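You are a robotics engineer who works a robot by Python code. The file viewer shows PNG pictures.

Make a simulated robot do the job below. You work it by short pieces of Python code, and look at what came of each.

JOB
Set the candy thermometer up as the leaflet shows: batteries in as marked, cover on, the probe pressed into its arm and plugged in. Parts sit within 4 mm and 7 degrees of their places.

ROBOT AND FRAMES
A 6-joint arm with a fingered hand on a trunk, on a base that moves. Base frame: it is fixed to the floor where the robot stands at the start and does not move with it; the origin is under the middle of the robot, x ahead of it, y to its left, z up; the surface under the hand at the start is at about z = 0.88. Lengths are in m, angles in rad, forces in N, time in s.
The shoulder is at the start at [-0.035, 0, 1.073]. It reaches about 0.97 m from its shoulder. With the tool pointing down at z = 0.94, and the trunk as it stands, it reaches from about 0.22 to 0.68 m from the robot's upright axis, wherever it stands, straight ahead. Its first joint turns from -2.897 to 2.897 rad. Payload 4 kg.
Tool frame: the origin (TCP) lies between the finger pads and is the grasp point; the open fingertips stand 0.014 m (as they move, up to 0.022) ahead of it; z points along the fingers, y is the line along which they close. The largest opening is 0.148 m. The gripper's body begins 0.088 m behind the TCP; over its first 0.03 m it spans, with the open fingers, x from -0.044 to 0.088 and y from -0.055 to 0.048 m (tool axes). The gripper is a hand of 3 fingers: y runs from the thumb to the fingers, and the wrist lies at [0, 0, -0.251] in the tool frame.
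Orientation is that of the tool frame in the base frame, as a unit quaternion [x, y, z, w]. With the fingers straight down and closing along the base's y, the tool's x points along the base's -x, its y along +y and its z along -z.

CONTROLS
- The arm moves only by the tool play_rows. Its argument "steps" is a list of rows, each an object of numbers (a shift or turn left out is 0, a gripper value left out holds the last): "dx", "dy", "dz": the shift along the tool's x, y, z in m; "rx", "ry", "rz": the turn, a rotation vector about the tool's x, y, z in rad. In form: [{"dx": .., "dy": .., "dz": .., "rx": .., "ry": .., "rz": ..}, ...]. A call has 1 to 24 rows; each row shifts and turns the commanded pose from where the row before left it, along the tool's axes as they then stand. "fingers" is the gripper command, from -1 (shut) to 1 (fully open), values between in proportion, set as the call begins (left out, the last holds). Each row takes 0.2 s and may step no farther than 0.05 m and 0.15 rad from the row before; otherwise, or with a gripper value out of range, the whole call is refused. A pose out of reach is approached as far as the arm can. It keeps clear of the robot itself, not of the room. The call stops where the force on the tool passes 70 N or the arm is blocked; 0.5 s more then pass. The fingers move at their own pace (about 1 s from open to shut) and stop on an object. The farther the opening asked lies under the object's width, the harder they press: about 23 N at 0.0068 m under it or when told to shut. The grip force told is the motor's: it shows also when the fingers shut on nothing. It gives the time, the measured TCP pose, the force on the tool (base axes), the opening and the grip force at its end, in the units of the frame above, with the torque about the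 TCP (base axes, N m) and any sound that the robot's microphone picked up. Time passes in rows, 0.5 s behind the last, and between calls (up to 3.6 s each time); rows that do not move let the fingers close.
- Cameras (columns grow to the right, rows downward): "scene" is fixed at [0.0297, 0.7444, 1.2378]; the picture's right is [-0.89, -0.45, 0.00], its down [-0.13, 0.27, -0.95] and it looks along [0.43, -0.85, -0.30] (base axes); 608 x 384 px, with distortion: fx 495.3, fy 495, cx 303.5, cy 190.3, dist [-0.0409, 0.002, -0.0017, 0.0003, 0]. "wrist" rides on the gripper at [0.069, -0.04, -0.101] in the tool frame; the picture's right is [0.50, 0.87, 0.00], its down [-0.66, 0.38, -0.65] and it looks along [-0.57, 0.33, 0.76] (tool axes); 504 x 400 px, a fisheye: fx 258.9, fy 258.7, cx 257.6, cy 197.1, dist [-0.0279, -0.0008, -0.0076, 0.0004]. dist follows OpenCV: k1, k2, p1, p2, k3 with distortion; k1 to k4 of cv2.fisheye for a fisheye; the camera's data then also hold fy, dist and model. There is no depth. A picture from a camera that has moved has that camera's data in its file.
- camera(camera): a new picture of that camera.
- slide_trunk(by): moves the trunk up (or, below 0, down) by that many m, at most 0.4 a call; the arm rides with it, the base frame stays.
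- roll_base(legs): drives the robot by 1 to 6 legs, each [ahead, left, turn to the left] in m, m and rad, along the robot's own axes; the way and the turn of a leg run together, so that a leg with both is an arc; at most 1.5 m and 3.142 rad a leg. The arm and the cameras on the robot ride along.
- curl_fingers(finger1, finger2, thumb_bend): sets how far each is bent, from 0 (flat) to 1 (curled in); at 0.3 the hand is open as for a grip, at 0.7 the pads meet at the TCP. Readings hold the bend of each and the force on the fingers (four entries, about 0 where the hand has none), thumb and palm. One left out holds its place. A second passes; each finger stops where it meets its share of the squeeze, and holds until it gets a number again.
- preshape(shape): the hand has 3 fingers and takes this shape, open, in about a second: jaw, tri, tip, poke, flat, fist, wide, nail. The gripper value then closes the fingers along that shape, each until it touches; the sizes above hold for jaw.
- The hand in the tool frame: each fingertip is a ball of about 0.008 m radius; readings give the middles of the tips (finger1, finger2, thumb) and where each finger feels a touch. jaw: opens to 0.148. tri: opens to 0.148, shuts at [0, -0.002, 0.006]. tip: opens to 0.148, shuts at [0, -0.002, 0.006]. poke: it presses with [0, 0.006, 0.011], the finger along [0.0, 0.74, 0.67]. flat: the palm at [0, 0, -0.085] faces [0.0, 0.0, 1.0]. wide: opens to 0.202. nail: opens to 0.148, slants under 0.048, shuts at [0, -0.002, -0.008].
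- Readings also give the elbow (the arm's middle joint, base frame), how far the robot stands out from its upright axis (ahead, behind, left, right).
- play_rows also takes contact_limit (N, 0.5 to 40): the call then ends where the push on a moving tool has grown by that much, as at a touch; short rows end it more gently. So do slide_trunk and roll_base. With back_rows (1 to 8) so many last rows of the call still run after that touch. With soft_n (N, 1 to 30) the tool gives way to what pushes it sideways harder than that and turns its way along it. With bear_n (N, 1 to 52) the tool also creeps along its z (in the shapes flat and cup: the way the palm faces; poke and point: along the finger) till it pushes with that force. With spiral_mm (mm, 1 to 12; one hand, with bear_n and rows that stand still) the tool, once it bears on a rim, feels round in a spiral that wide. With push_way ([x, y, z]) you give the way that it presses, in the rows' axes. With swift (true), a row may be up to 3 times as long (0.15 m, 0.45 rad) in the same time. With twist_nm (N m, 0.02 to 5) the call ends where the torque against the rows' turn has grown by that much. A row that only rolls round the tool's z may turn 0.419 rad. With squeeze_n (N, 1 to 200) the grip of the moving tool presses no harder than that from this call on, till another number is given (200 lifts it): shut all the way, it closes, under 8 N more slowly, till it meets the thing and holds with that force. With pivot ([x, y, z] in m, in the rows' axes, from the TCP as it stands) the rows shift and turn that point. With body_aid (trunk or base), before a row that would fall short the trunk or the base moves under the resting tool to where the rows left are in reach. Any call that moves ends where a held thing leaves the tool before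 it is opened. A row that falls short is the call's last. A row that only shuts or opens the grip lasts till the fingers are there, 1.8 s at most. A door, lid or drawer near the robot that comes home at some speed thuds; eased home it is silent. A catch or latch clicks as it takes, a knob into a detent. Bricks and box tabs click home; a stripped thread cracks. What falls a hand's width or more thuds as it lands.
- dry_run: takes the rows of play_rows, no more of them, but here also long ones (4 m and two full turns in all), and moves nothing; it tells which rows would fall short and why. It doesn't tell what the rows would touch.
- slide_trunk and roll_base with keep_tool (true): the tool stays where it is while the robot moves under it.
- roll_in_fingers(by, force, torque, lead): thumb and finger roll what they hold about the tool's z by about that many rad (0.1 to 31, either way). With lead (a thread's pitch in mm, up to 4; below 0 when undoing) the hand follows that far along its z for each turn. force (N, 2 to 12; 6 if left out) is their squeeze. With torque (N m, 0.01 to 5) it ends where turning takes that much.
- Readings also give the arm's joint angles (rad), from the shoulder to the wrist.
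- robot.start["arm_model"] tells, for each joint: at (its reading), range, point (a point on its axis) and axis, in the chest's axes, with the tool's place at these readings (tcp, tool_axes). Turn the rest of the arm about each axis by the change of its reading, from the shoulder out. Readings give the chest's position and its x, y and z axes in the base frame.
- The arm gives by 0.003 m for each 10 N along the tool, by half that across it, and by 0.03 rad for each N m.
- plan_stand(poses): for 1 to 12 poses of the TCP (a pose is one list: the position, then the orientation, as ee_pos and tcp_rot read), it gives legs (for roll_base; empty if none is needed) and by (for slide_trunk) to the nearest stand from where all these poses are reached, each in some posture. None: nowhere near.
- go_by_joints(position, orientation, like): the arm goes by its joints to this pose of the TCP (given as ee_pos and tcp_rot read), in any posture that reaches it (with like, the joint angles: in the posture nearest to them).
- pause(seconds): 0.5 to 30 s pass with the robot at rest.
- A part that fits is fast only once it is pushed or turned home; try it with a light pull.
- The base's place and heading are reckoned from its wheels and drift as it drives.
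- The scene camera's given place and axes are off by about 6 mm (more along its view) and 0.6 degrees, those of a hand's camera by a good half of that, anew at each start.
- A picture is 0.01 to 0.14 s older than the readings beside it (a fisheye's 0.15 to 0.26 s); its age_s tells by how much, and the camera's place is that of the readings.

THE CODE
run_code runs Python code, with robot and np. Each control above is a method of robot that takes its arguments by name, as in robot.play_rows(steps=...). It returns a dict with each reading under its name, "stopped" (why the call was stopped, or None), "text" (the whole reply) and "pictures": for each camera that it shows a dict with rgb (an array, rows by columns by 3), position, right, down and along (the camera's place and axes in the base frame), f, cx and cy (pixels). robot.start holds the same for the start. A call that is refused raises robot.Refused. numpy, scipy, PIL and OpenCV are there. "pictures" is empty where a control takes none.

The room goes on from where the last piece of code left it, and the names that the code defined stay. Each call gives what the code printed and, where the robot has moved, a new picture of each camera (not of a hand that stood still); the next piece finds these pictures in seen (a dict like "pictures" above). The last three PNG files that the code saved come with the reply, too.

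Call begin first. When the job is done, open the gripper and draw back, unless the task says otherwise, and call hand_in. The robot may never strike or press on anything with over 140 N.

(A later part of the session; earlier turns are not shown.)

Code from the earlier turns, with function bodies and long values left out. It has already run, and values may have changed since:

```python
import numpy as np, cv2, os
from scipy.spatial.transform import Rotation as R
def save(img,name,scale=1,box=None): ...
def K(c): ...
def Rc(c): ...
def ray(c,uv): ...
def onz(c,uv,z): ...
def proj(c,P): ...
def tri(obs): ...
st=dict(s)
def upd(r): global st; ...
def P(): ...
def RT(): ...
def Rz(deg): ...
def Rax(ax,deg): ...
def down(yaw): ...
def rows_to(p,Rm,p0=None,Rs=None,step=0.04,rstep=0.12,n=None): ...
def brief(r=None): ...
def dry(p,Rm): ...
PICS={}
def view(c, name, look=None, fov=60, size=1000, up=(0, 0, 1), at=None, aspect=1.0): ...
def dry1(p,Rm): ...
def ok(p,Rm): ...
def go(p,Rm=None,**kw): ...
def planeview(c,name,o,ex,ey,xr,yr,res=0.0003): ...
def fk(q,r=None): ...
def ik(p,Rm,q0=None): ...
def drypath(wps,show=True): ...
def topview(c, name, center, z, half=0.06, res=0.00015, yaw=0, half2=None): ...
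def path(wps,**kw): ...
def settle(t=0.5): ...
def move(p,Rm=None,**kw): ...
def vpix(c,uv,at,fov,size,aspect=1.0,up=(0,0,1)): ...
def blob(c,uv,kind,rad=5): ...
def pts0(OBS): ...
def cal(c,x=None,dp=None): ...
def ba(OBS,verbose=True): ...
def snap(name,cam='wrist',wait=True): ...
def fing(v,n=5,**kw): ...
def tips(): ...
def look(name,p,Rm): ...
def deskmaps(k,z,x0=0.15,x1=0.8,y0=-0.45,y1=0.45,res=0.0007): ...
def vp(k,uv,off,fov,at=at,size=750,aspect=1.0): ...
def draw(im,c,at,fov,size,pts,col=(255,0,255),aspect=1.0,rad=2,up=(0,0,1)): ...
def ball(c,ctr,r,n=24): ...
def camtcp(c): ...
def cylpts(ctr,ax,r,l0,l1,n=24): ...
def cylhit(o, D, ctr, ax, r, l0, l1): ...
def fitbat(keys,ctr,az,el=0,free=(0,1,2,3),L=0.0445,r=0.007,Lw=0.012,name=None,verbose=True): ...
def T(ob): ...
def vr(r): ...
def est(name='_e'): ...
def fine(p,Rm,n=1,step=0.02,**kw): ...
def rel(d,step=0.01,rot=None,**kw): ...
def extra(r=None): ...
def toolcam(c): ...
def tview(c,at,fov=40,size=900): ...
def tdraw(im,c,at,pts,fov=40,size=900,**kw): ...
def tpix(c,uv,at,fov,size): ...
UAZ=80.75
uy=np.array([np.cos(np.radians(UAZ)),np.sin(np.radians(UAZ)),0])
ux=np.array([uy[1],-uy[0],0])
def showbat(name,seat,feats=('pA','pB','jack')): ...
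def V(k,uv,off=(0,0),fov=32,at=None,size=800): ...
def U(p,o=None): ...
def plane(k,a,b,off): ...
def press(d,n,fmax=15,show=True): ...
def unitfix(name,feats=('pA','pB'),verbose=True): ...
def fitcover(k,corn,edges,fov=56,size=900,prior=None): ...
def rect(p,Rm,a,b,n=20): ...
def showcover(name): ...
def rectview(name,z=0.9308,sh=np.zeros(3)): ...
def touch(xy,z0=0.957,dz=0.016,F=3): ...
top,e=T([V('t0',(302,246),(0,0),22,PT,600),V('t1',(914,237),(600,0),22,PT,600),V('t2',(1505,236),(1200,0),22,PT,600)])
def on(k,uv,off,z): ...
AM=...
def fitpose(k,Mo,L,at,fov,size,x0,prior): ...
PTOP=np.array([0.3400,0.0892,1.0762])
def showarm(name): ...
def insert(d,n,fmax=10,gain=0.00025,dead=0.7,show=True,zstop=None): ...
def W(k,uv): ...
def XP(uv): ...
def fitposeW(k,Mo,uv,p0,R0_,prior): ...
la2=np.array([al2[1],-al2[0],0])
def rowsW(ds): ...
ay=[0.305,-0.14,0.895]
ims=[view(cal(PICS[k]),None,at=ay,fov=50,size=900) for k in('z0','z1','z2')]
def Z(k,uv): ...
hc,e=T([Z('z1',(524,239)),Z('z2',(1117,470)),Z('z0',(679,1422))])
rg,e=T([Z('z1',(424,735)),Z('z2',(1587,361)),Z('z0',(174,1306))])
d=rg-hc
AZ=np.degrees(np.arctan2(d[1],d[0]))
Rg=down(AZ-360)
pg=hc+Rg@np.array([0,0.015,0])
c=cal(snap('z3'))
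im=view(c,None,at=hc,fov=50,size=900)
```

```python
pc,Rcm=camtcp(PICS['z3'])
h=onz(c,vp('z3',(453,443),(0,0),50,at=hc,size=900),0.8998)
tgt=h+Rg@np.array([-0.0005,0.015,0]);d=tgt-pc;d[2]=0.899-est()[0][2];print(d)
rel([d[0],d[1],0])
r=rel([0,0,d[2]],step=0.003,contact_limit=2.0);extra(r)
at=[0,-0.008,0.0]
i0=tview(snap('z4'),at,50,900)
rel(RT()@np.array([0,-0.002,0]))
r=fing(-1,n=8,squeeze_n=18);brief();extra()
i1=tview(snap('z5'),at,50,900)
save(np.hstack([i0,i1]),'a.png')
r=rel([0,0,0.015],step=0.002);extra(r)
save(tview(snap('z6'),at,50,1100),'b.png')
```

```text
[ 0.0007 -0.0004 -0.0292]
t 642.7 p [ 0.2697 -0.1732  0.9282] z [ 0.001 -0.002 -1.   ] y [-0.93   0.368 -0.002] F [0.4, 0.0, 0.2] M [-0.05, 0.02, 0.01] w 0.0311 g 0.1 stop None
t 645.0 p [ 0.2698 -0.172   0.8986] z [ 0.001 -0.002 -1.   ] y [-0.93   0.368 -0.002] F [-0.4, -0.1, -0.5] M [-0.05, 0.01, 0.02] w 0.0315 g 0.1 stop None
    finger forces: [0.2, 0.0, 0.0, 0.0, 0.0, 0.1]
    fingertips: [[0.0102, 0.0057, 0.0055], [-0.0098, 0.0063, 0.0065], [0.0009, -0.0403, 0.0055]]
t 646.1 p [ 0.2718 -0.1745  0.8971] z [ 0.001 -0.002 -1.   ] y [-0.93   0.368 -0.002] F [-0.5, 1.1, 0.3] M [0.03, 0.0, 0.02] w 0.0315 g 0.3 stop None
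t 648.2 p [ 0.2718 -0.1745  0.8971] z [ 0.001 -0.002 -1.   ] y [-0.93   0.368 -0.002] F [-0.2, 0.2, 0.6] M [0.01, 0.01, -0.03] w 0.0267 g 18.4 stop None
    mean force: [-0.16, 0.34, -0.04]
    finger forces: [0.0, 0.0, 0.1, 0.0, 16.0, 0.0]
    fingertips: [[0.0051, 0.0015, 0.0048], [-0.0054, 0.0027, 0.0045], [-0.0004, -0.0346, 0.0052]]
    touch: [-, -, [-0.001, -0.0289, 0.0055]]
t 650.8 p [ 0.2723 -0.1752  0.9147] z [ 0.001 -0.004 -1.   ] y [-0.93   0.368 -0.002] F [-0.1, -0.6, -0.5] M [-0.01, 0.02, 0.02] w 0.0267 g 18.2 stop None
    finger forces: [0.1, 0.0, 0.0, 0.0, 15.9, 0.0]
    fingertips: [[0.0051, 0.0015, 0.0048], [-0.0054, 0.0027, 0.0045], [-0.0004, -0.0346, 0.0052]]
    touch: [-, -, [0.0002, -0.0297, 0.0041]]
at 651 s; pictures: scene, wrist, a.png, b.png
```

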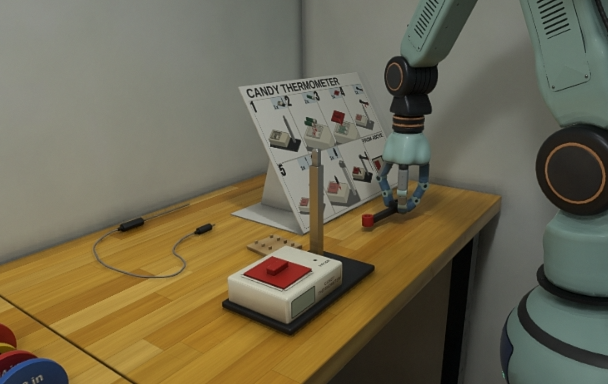

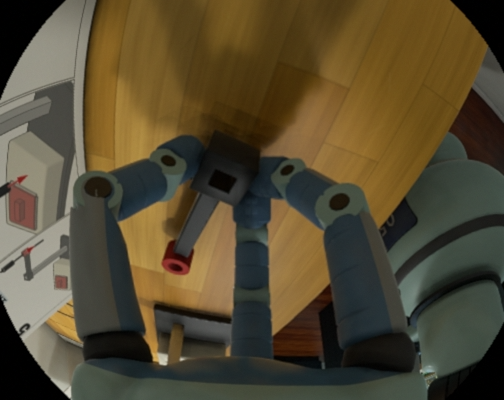

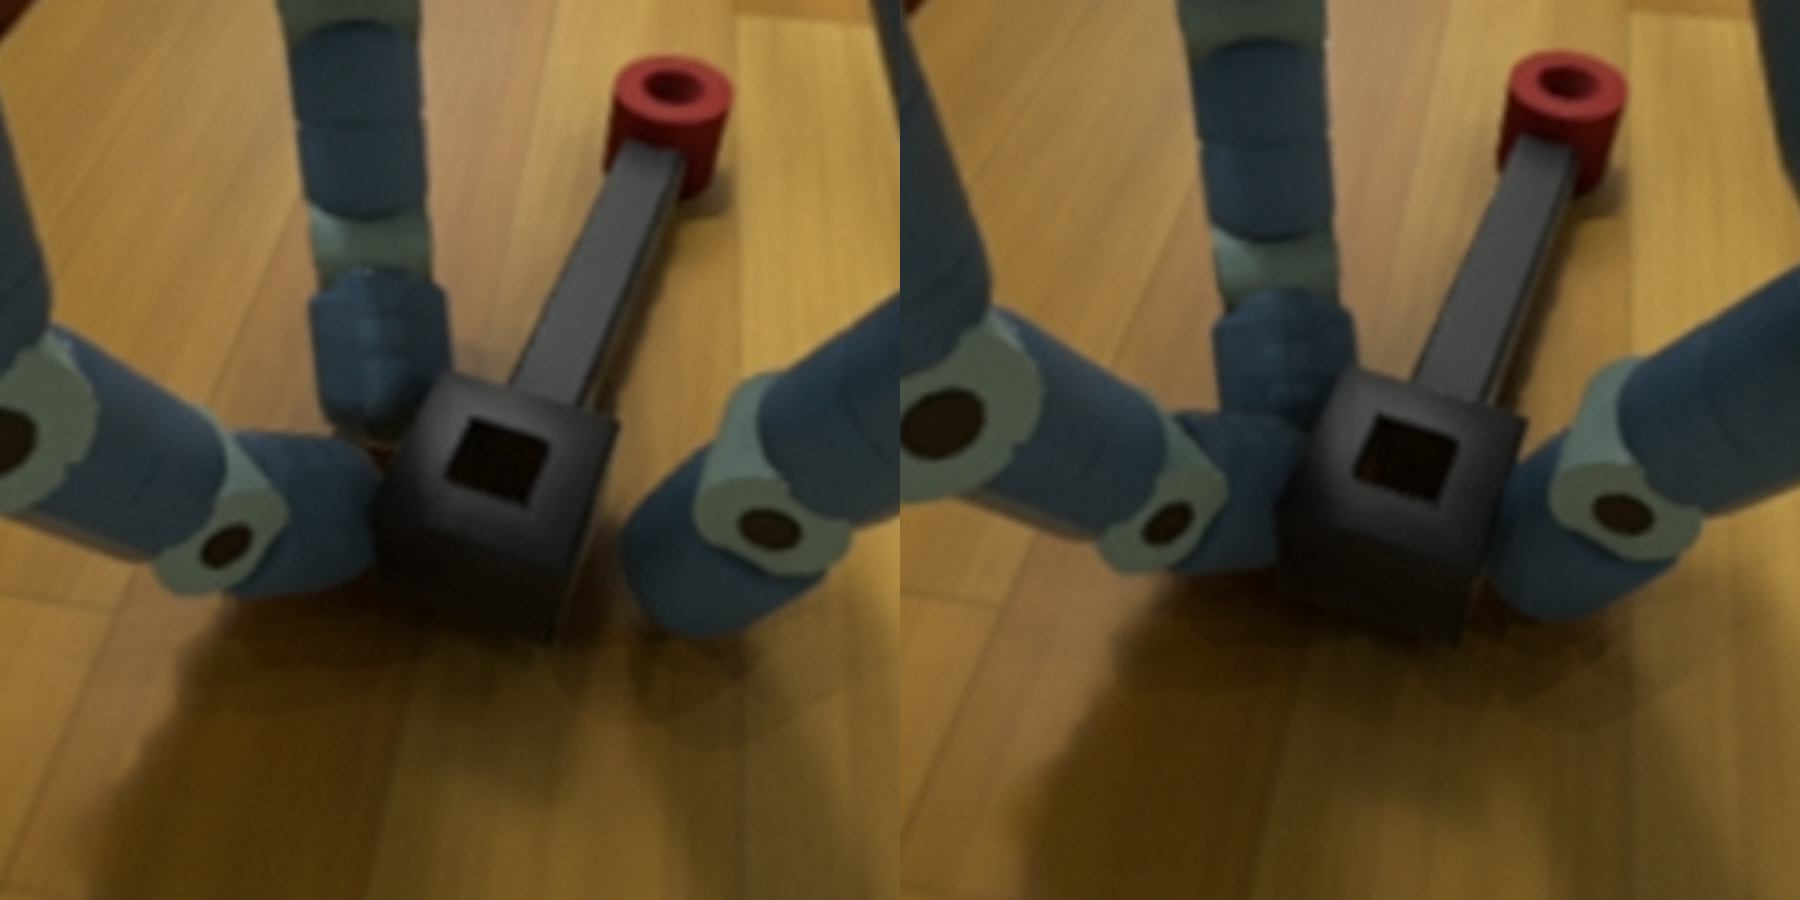

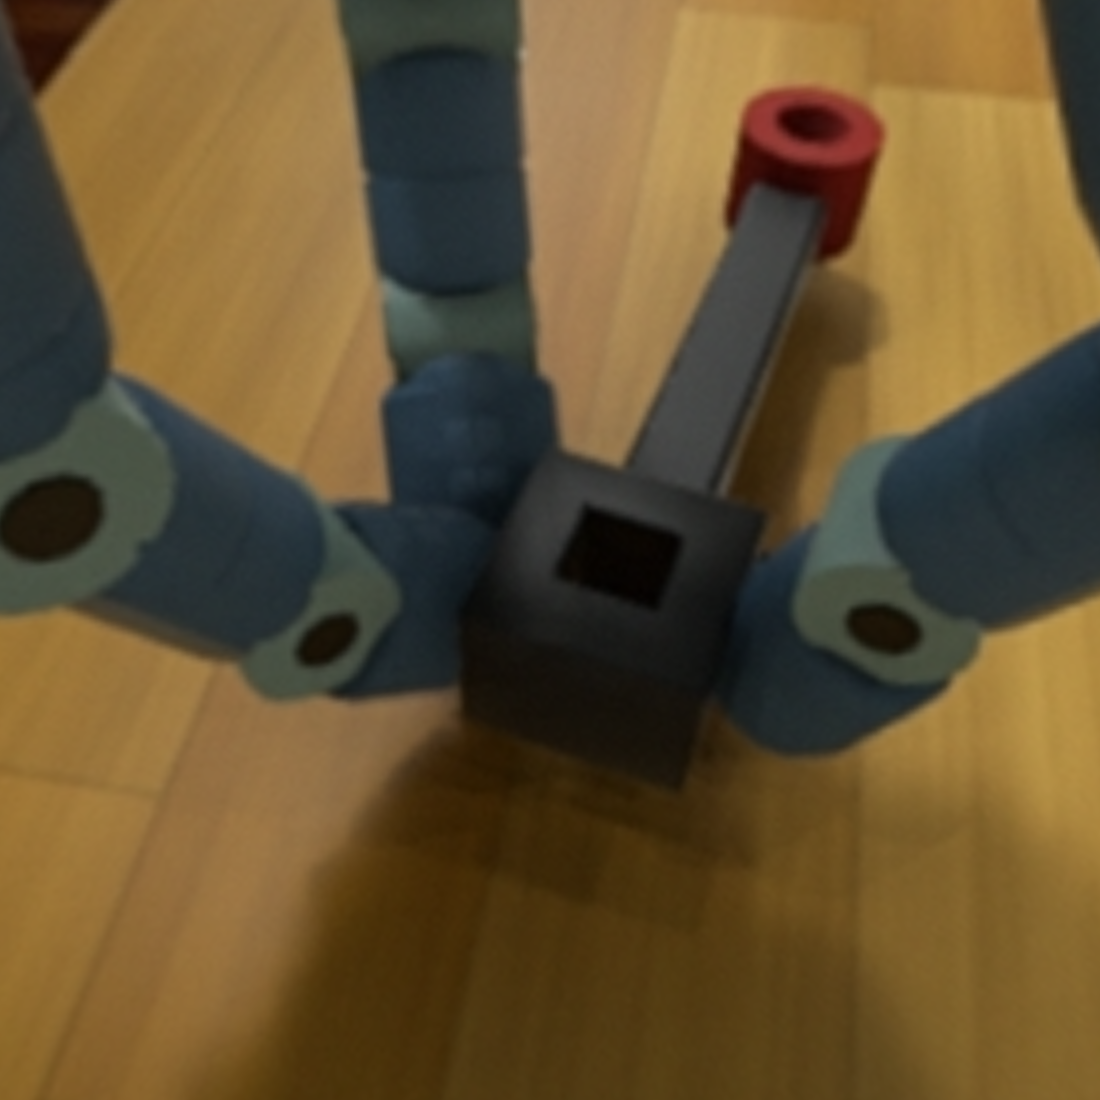

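```python
r=fing(-1,n=5,squeeze_n=200);brief();extra()
i0=tview(snap('z7'),at,40,900)
r=rel([0,0,-0.018],step=0.002,contact_limit=2.0)
r=insert([0,0,-0.001],8,12,gain=0);extra()
i1=tview(snap('z8'),at,40,900)
save(np.hstack([i0,i1]),'a.png')
```

```text
t 652.3 p [ 0.2722 -0.1751  0.9147] z [ 0.001 -0.004 -1.   ] y [-0.93   0.368 -0.002] F [1.4, -0.6, -0.9] M [-0.02, 0.0, -0.01] w 0.0268 g 23.3 stop None
    mean force: [0.17, 0.28, -0.67]
    finger forces: [0.1, 0.0, 0.1, 0.0, 19.7, 0.0]
    fingertips: [[0.0051, 0.0015, 0.0048], [-0.0054, 0.0027, 0.0045], [-0.0004, -0.0346, 0.0052]]
    touch: [-, -, [0.0004, -0.0291, 0.0056]]
t 655.6 p [ 0.2723 -0.1744  0.8967] z [ 0.005 -0.004 -1.   ] y [-0.93   0.368 -0.006] F [-0.4, -1.2, -0.3] M [0.0, -0.03, 0.07] w 0.0264 g 23.4 stop stopped in row 10: the force on the tool changed by as much as was asked; the commanded pose now lies on the row's line, as far along as the tool got
0 [ 0.2722 -0.1747  0.8967] F [0.84 0.18 1.65] M [0.03, -0.03, 0.01] ff [0.0, 0.0, 20.3] []
1 [ 0.2724 -0.1749  0.8966] F [0.   0.03 2.78] M [-0.01, -0.09, -0.01] ff [0.1, 0.0, 20.2] []
2 [ 0.2723 -0.1746  0.8957] F [-0.32 -0.46  5.28] M [-0.03, -0.16, 0.01] ff [0.1, 0.0, 20.8] []
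3 [ 0.2723 -0.1742  0.8958] F [ 0.34 -1.96  5.77] M [-0.07, -0.13, -0.02] ff [0.0, 0.0, 21.3] []
4 [ 0.2722 -0.1744  0.8958] F [-1.22 -2.32  8.1 ] M [-0.05, -0.13, -0.05] ff [0.0, 0.0, 21.2] []
5 [ 0.2724 -0.1747  0.8949] F [-1.45  0.03 13.19] M [-0.08, -0.17, -0.04] ff [0.1, 0.0, 21.8] []
    mean force: [-1.45, 0.03, 13.19]
    finger forces: [0.1, 0.0, 0.1, 0.0, 21.8, 0.1]
    fingertips: [[0.0051, 0.0024, 0.0051], [-0.0054, 0.0027, 0.0045], [0.0, -0.0331, 0.0043]]
    touch: [-, -, [-0.0001, -0.0282, 0.0056]]
at 662 s; pictures: scene, wrist, a.png
```

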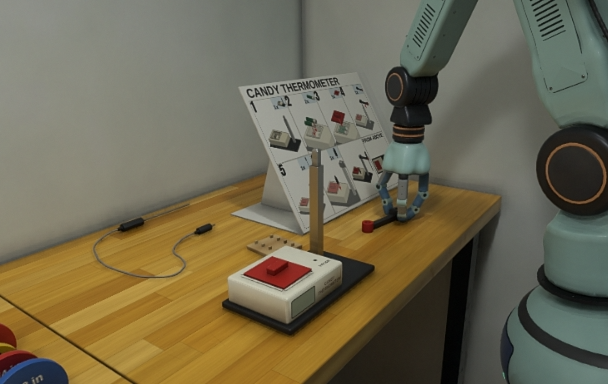

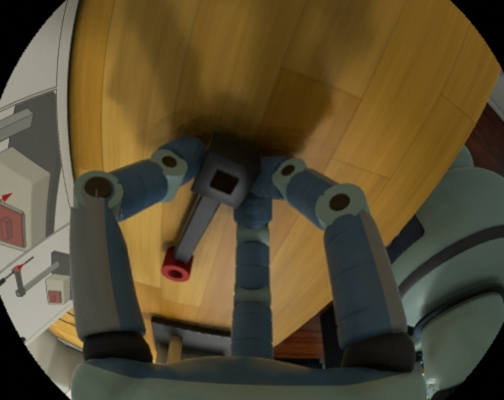

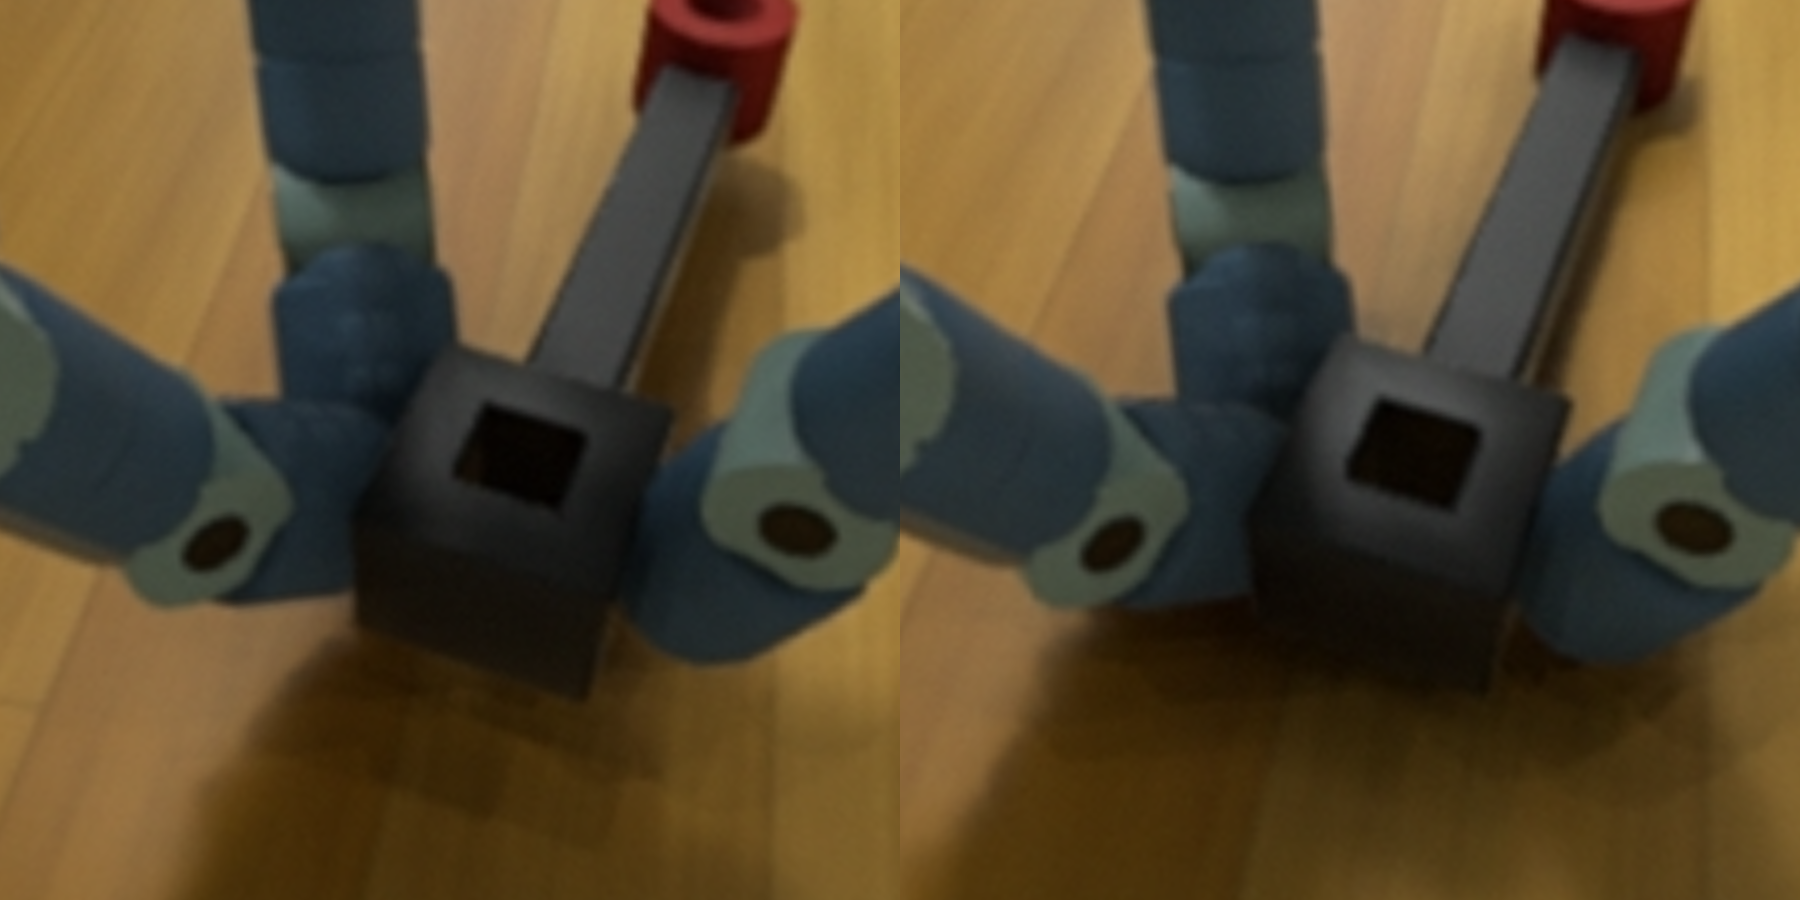

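```python
rel([0,0,0.0045],step=0.0015);snap('z9');print(est()[0]);R_flat=est()[1]
rel([0,0,0.02],step=0.003)
path([([0.28,-0.16,1.0],Rg),([0.30,-0.13,1.02],down(-200)),([0.32,-0.11,1.04],down(-105)),([0.38,-0.03,1.135],down(-100)),([0.358,0.087,1.125],down(UAZ-180))],step=0.025)
extra()
snap('z10');at=[0,-0.014,0.002]
save(np.hstack([tview(PICS[k],at,56,1000) for k in('z9','z10')]),'c.png')
```

```text
t 662.3 p [ 0.2723 -0.1757  0.8959] z [ 0.006 -0.006 -1.   ] y [-0.929  0.371 -0.008] F [0.1, 0.2, 2.7] M [-0.01, -0.1, 0.0] w 0.0265 g 23.0 stop None
[ 0.273  -0.1742  0.8958]
t 664.7 p [ 0.2709 -0.1732  0.9144] z [-0.001 -0.006 -1.   ] y [-0.929  0.371 -0.001] F [-0.6, 0.3, -0.7] M [-0.01, 0.01, 0.02] w 0.0265 g 23.1 stop None
t 677.6 p [0.3603 0.086  1.1305] z [-0.004  0.005 -1.   ] y [ 0.988 -0.155 -0.005] F [0.3, 0.0, -0.7] M [0.0, -0.01, -0.02] w 0.0262 g 23.1 stop None
    mean force: [0.07, -0.1, -0.79]
    finger forces: [0.0, 0.0, 0.0, 0.0, 20.6, 0.0]
    fingertips: [[0.0051, 0.0024, 0.0051], [-0.0054, 0.0027, 0.0045], [0.0, -0.0331, 0.0043]]
    touch: [-, -, [0.0001, -0.0282, 0.0046]]
at 678 s; pictures: scene, wrist, c.png
```

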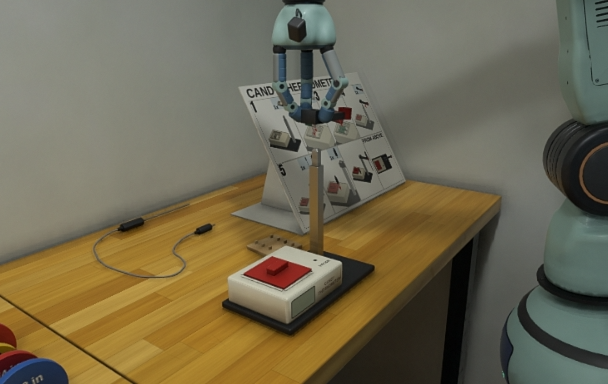

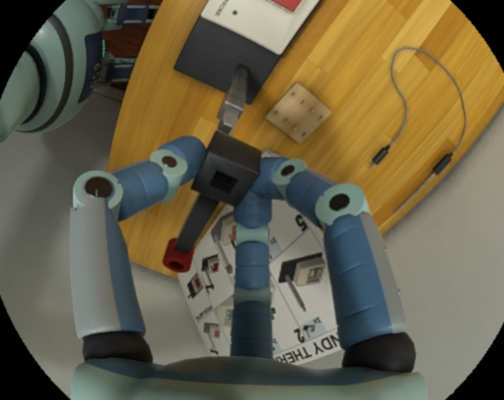

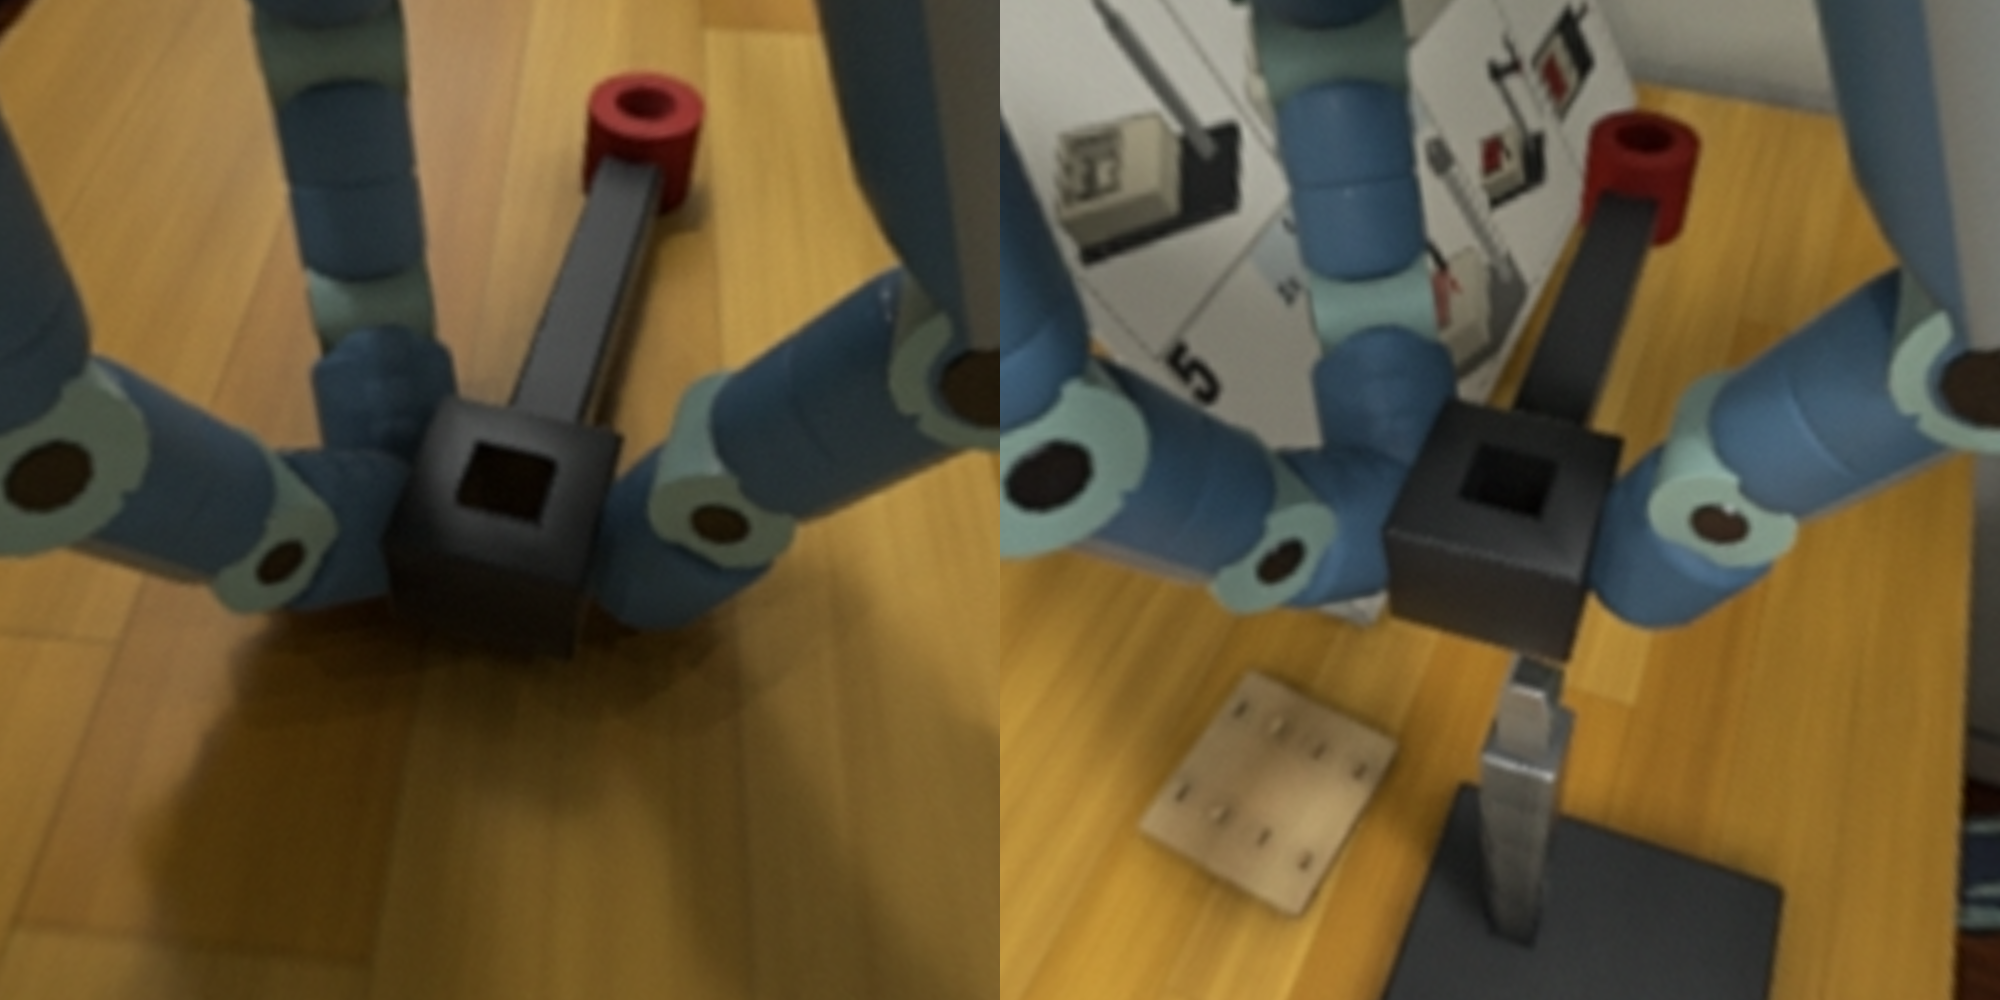

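View /workdir/runs/start0/c.png

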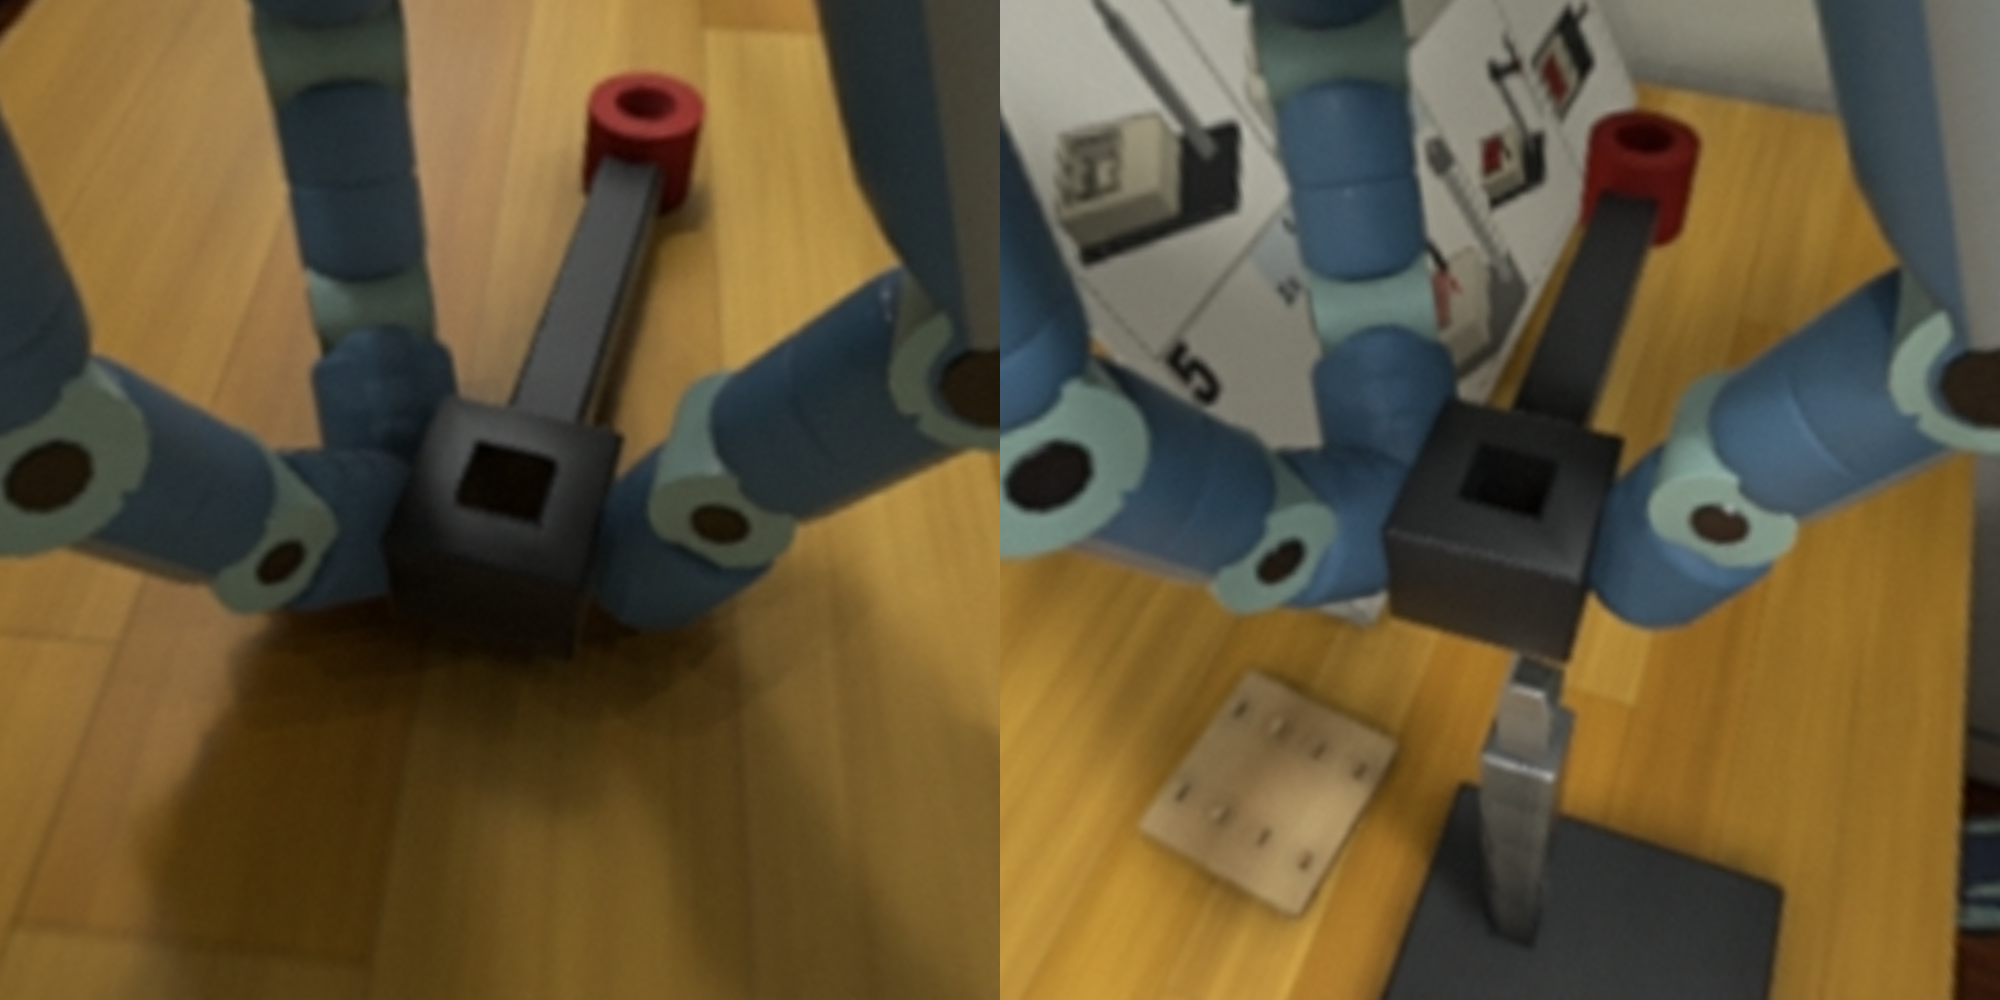

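```python
x0=np.array([0,-0.016,-0.0037,0,0,0]);pr=np.array([0.003,0.001,0.0005,0.2,0.2,0.2])
fp,fR=fitpose('z9',AM,[(385,532),(447,397),(621,435),(579,580),(457,502),(479,443),(557,461),(539,523),(646,103),(571,658)],at,56,1000,x0,pr)
print('flat check (should be ~0,0):',np.degrees(R.from_matrix(R_flat@fR@down(AZ).T).as_rotvec()).round(1), 'tool axes',np.degrees(R.from_matrix(down(AZ).T@R_flat@fR).as_rotvec()).round(1))
ap,aR=fitpose('z10',AM,np.array([(1385,530),(1454,402),(1622,439),(1576,577),(1461,499),(1481,444),(1558,460),(1541,520),(1644,139),(1566,662)])-(1000,0),at,56,1000,x0,pr)
c=cal(PICS['z10'])
t_=onz(c,tpix(PICS['z10'],(535,675),at,56,1000),top[2]);s_=onz(c,tpix(PICS['z10'],(517,768),at,56,1000),1.05)-0.0075*uy;print(t_,s_,top)
```

```text
z9 [ 0.0004 -0.0153 -0.0032] [ 0.1  0.  -2. ] sd [0.0002 0.0001 0.0003] [0.5 0.2 0.2] rms 0.98
flat check (should be ~0,0): [-0.3 -0.4  2.2] tool axes [ 0.5  0.2 -2.2]
z10 [-0.0001 -0.0153 -0.0026] [-0.1  4.1 -1.5] sd [0.0003 0.0001 0.0003] [0.5 0.2 0.2] rms 1.32
[0.3393 0.0898 1.0762] [0.3398 0.0898 1.05  ] [0.3401 0.0892 1.0762]
at 678 s; pictures: none, as the robot has not moved
```

```python
print(P(), RT().round(3))
print(ap, aR, PTOP)
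```

```text
[0.3603 0.086  1.1305] [[ 0.155  0.988 -0.004]
 [ 0.988 -0.155  0.005]
 [ 0.004 -0.005 -1.   ]]
[-0.0001 -0.0153 -0.0026] [[ 0.9971  0.0263  0.0711]
 [-0.0264  0.9997  0.0006]
 [-0.071  -0.0025  0.9975]] [0.34   0.0892 1.0762]
at 678 s; pictures: none, as the robot has not moved
```

```python
Rp=down(UAZ-180)@aR.T; hb=ap+aR@np.array([0,0,0.0195])
tgt=PTOP+np.array([0,0,0.006])-Rp@hb
print(tgt)
fine(tgt,Rp,n=2)
showarm('m1')
extra()
```

```text
[0.355  0.0863 1.0991]
est [0.3554 0.0858 1.0989] err [ 0.0004 -0.0004 -0.0002] rot err deg [ 0.07 -0.2  -0.03] F [0.4, 0.1, -1.2]
hole bottom [0.0005 0.0004 1.0817] rot [ 0.1 -0.2 -0. ]
    mean force: [0.08, 0.01, -1.01]
    finger forces: [0.0, 0.1, 0.1, 0.1, 20.5, 0.1]
    fingertips: [[0.0051, 0.0024, 0.0051], [-0.0054, 0.0027, 0.0045], [0.0, -0.0331, 0.0043]]
    touch: [-, -, [0.0003, -0.0281, 0.0052]]
at 681 s; pictures: scene, wrist, a.png, b.png
```

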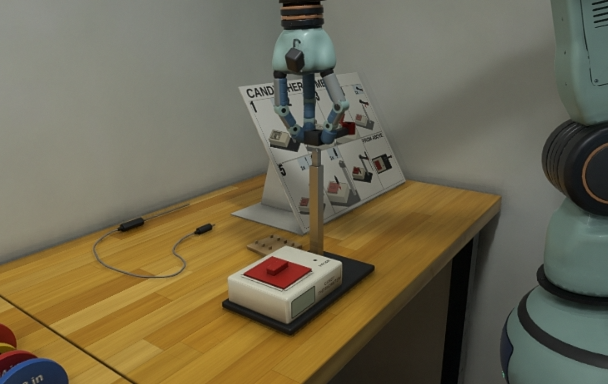

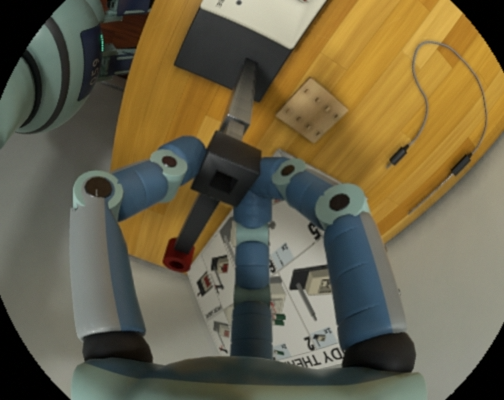

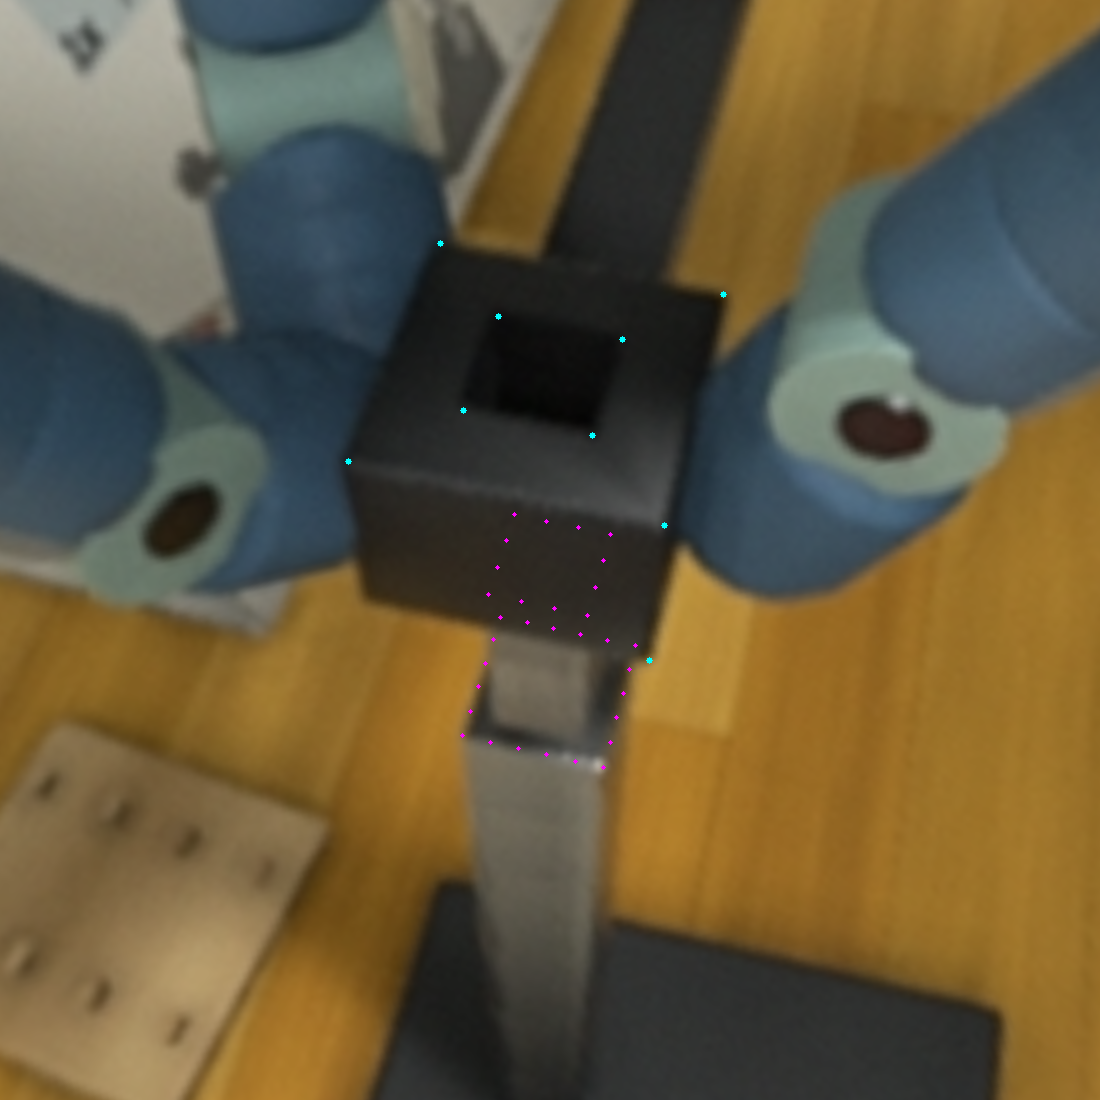

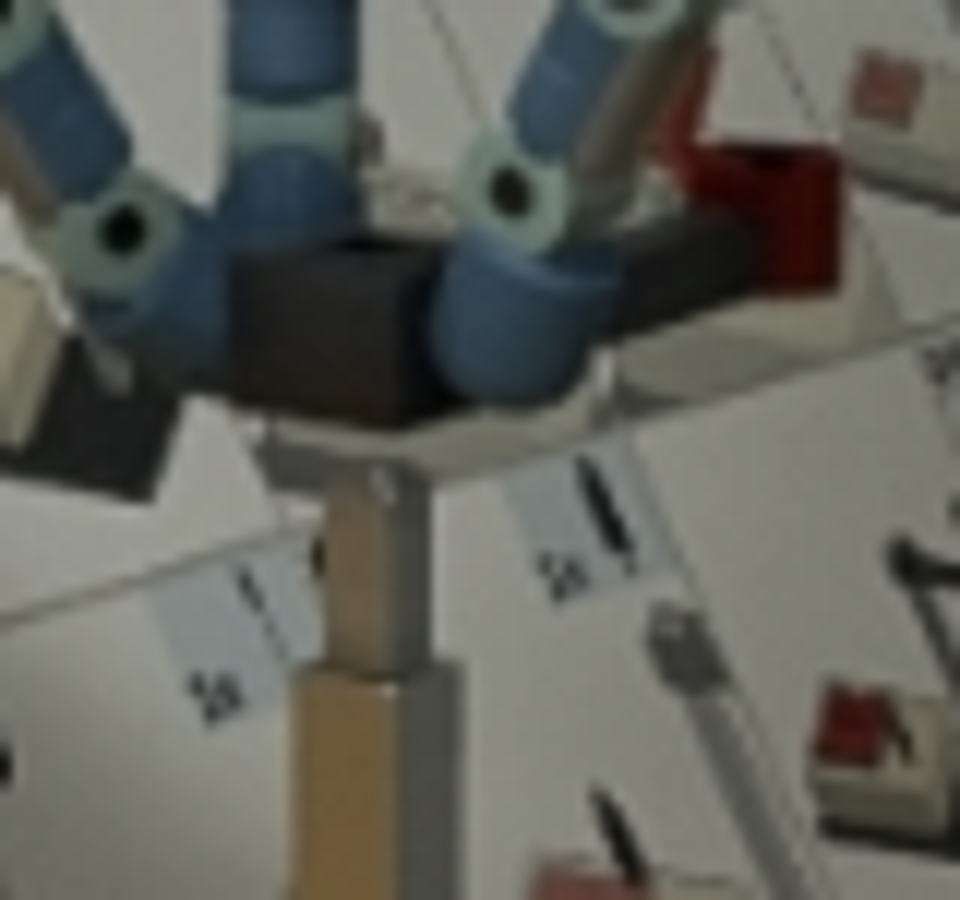

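```python
rel(-0.001*ux-0.0008*uy+np.array([0,0,-0.0035]));settle()
showarm('m2')
ims=[robot.camera(camera='scene')['pictures']['scene']['rgb'].astype(float) for i in range(3)]
av=np.mean(ims,0);save(np.clip((av/255)**0.6*255,0,255).astype(np.uint8),'b.png',16,(295,120,345,175))
```

```text
t 681.3 p [0.3532 0.0849 1.0948] z [-0.012 -0.07  -0.997] y [ 0.982 -0.187  0.001] F [0.3, 0.7, -0.9] M [-0.01, -0.04, 0.04] w 0.0262 g 23.3 stop None
hole bottom [ 0.0004 -0.0007  1.0776] rot [ 0.1 -0.2 -0.1]
at 682 s; pictures: scene, wrist, a.png, b.png
```

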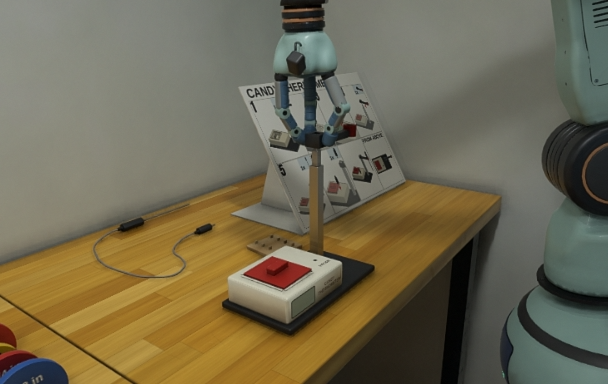

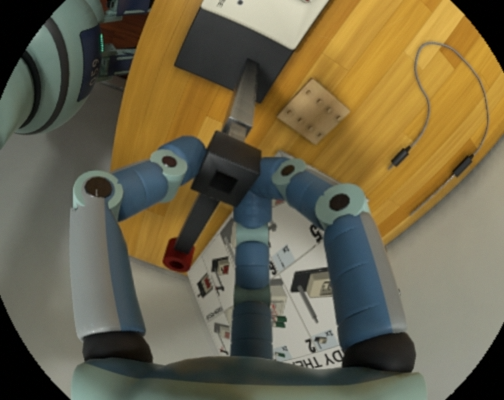

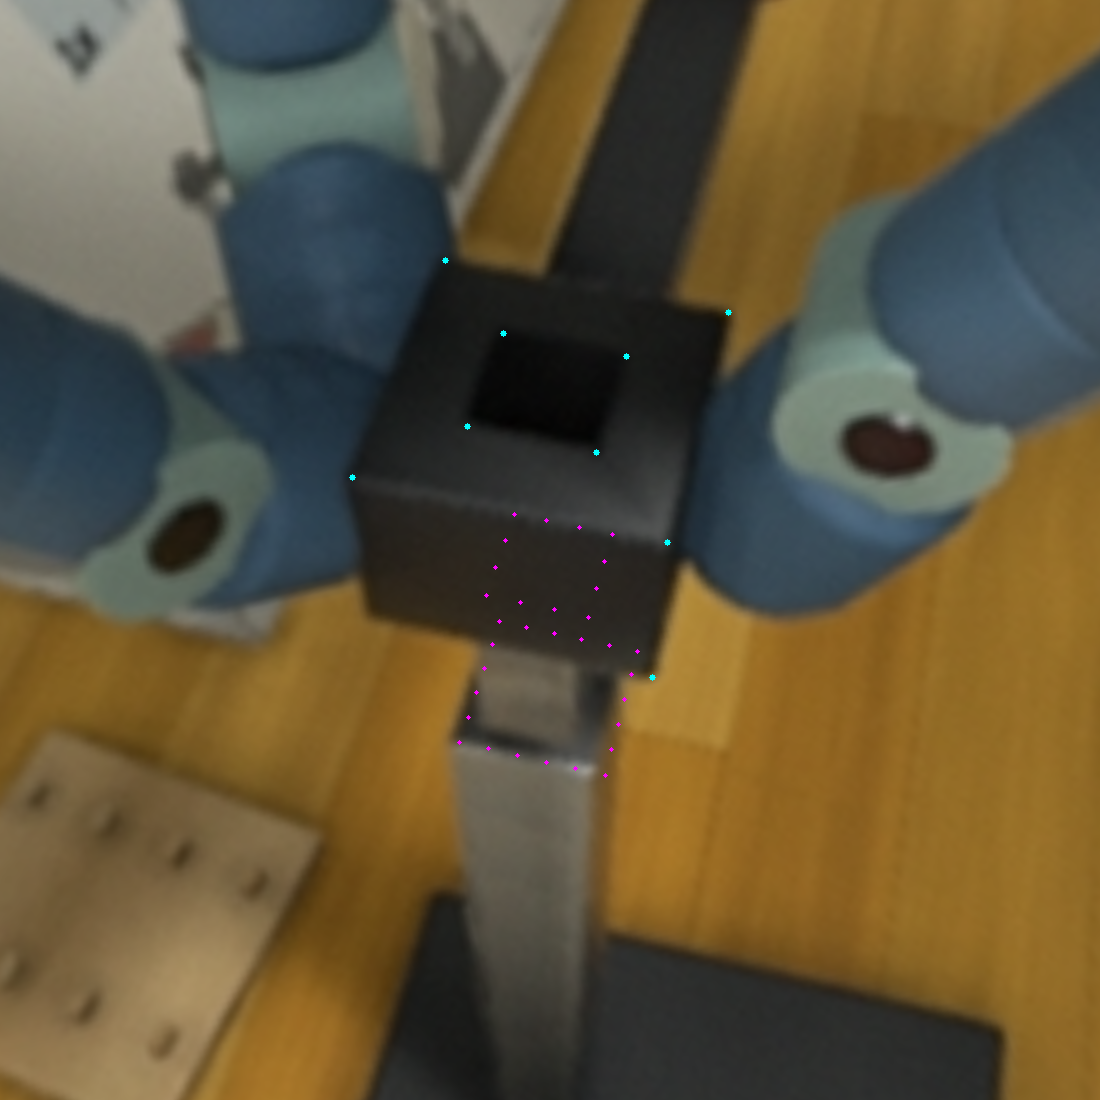

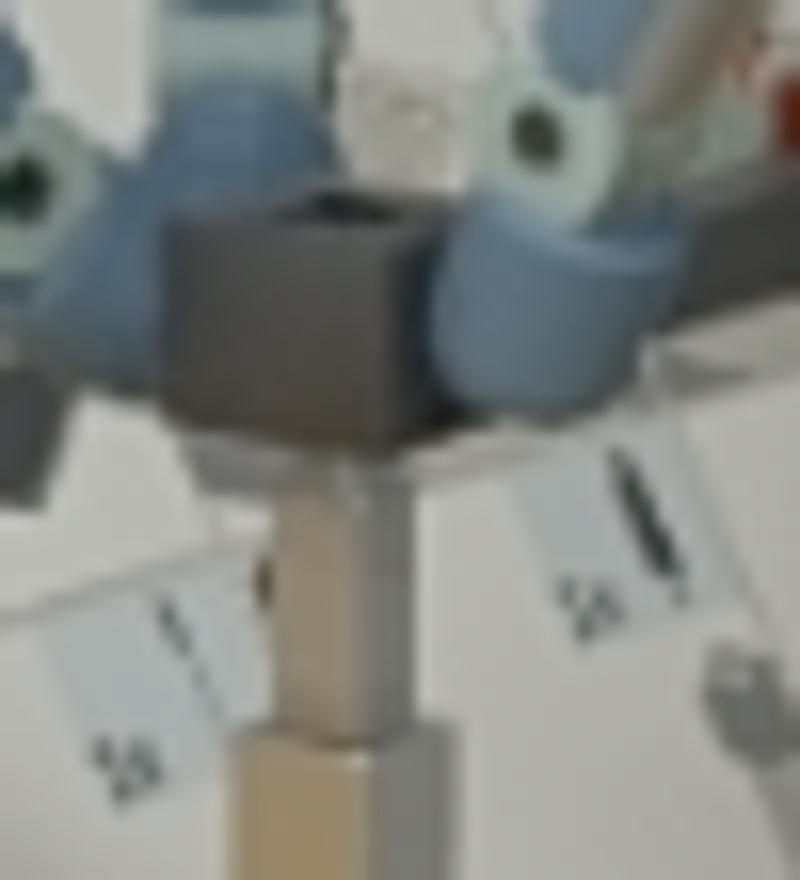

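```python
rel(0.0002*ux+0.0002*uy+np.array([0,0,-0.0005]))
r=insert([0,0,-0.001],10,fmax=6)
showarm('m3')
```

```text
t 682.7 p [0.3541 0.0858 1.0955] z [-0.011 -0.069 -0.998] y [ 0.982 -0.187  0.002] F [-0.3, 0.7, 0.4] M [0.01, -0.01, 0.01] w 0.0262 g 23.0 stop None
0 [0.3533 0.0853 1.0945] F [ 0.34 -0.27 -0.49] M [0.01, -0.01, -0.05] ff [0.1, 0.0, 20.5] []
1 [0.3532 0.0849 1.0937] F [ 0.37  0.07 -0.86] M [0.02, -0.03, 0.02] ff [0.1, 0.0, 20.5] []
2 [0.354  0.0842 1.0924] F [-0.11 -0.13 -0.72] M [0.04, -0.04, 0.02] ff [0.0, 0.0, 20.5] []
3 [0.353  0.0844 1.0911] F [ 0.34 -0.21 -0.41] M [-0.02, 0.01, -0.01] ff [0.1, 0.1, 20.7] []
4 [0.3534 0.0849 1.0899] F [ 0.75 -0.09 -0.06] M [0.05, -0.04, 0.02] ff [0.1, 0.1, 20.4] []
5 [0.354  0.0849 1.0895] F [ 1.13 -0.16  0.54] M [0.05, -0.03, 0.04] ff [0.0, 0.0, 20.2] []
6 [0.3545 0.0843 1.0882] F [ 0.59 -0.4  -0.41] M [0.01, -0.01, -0.01] ff [0.0, 0.0, 20.2] []
7 [0.3541 0.0841 1.0864] F [ 0.64 -0.39 -0.79] M [0.01, -0.02, 0.01] ff [0.0, 0.0, 20.4] []
8 [0.3538 0.0841 1.0859] F [-0.21 -0.05 -0.7 ] M [0.0, 0.0, 0.0] ff [0.1, 0.0, 20.7] []
9 [0.3544 0.0837 1.0847] F [ 1.62 -0.12 -0.31] M [0.05, -0.02, 0.0] ff [0.1, 0.1, 19.9] []
hole bottom [-0.0007 -0.0013  1.0677] rot [ 0.1 -0.2 -0.1]
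at 692 s; pictures: scene, wrist, a.png, b.png
```

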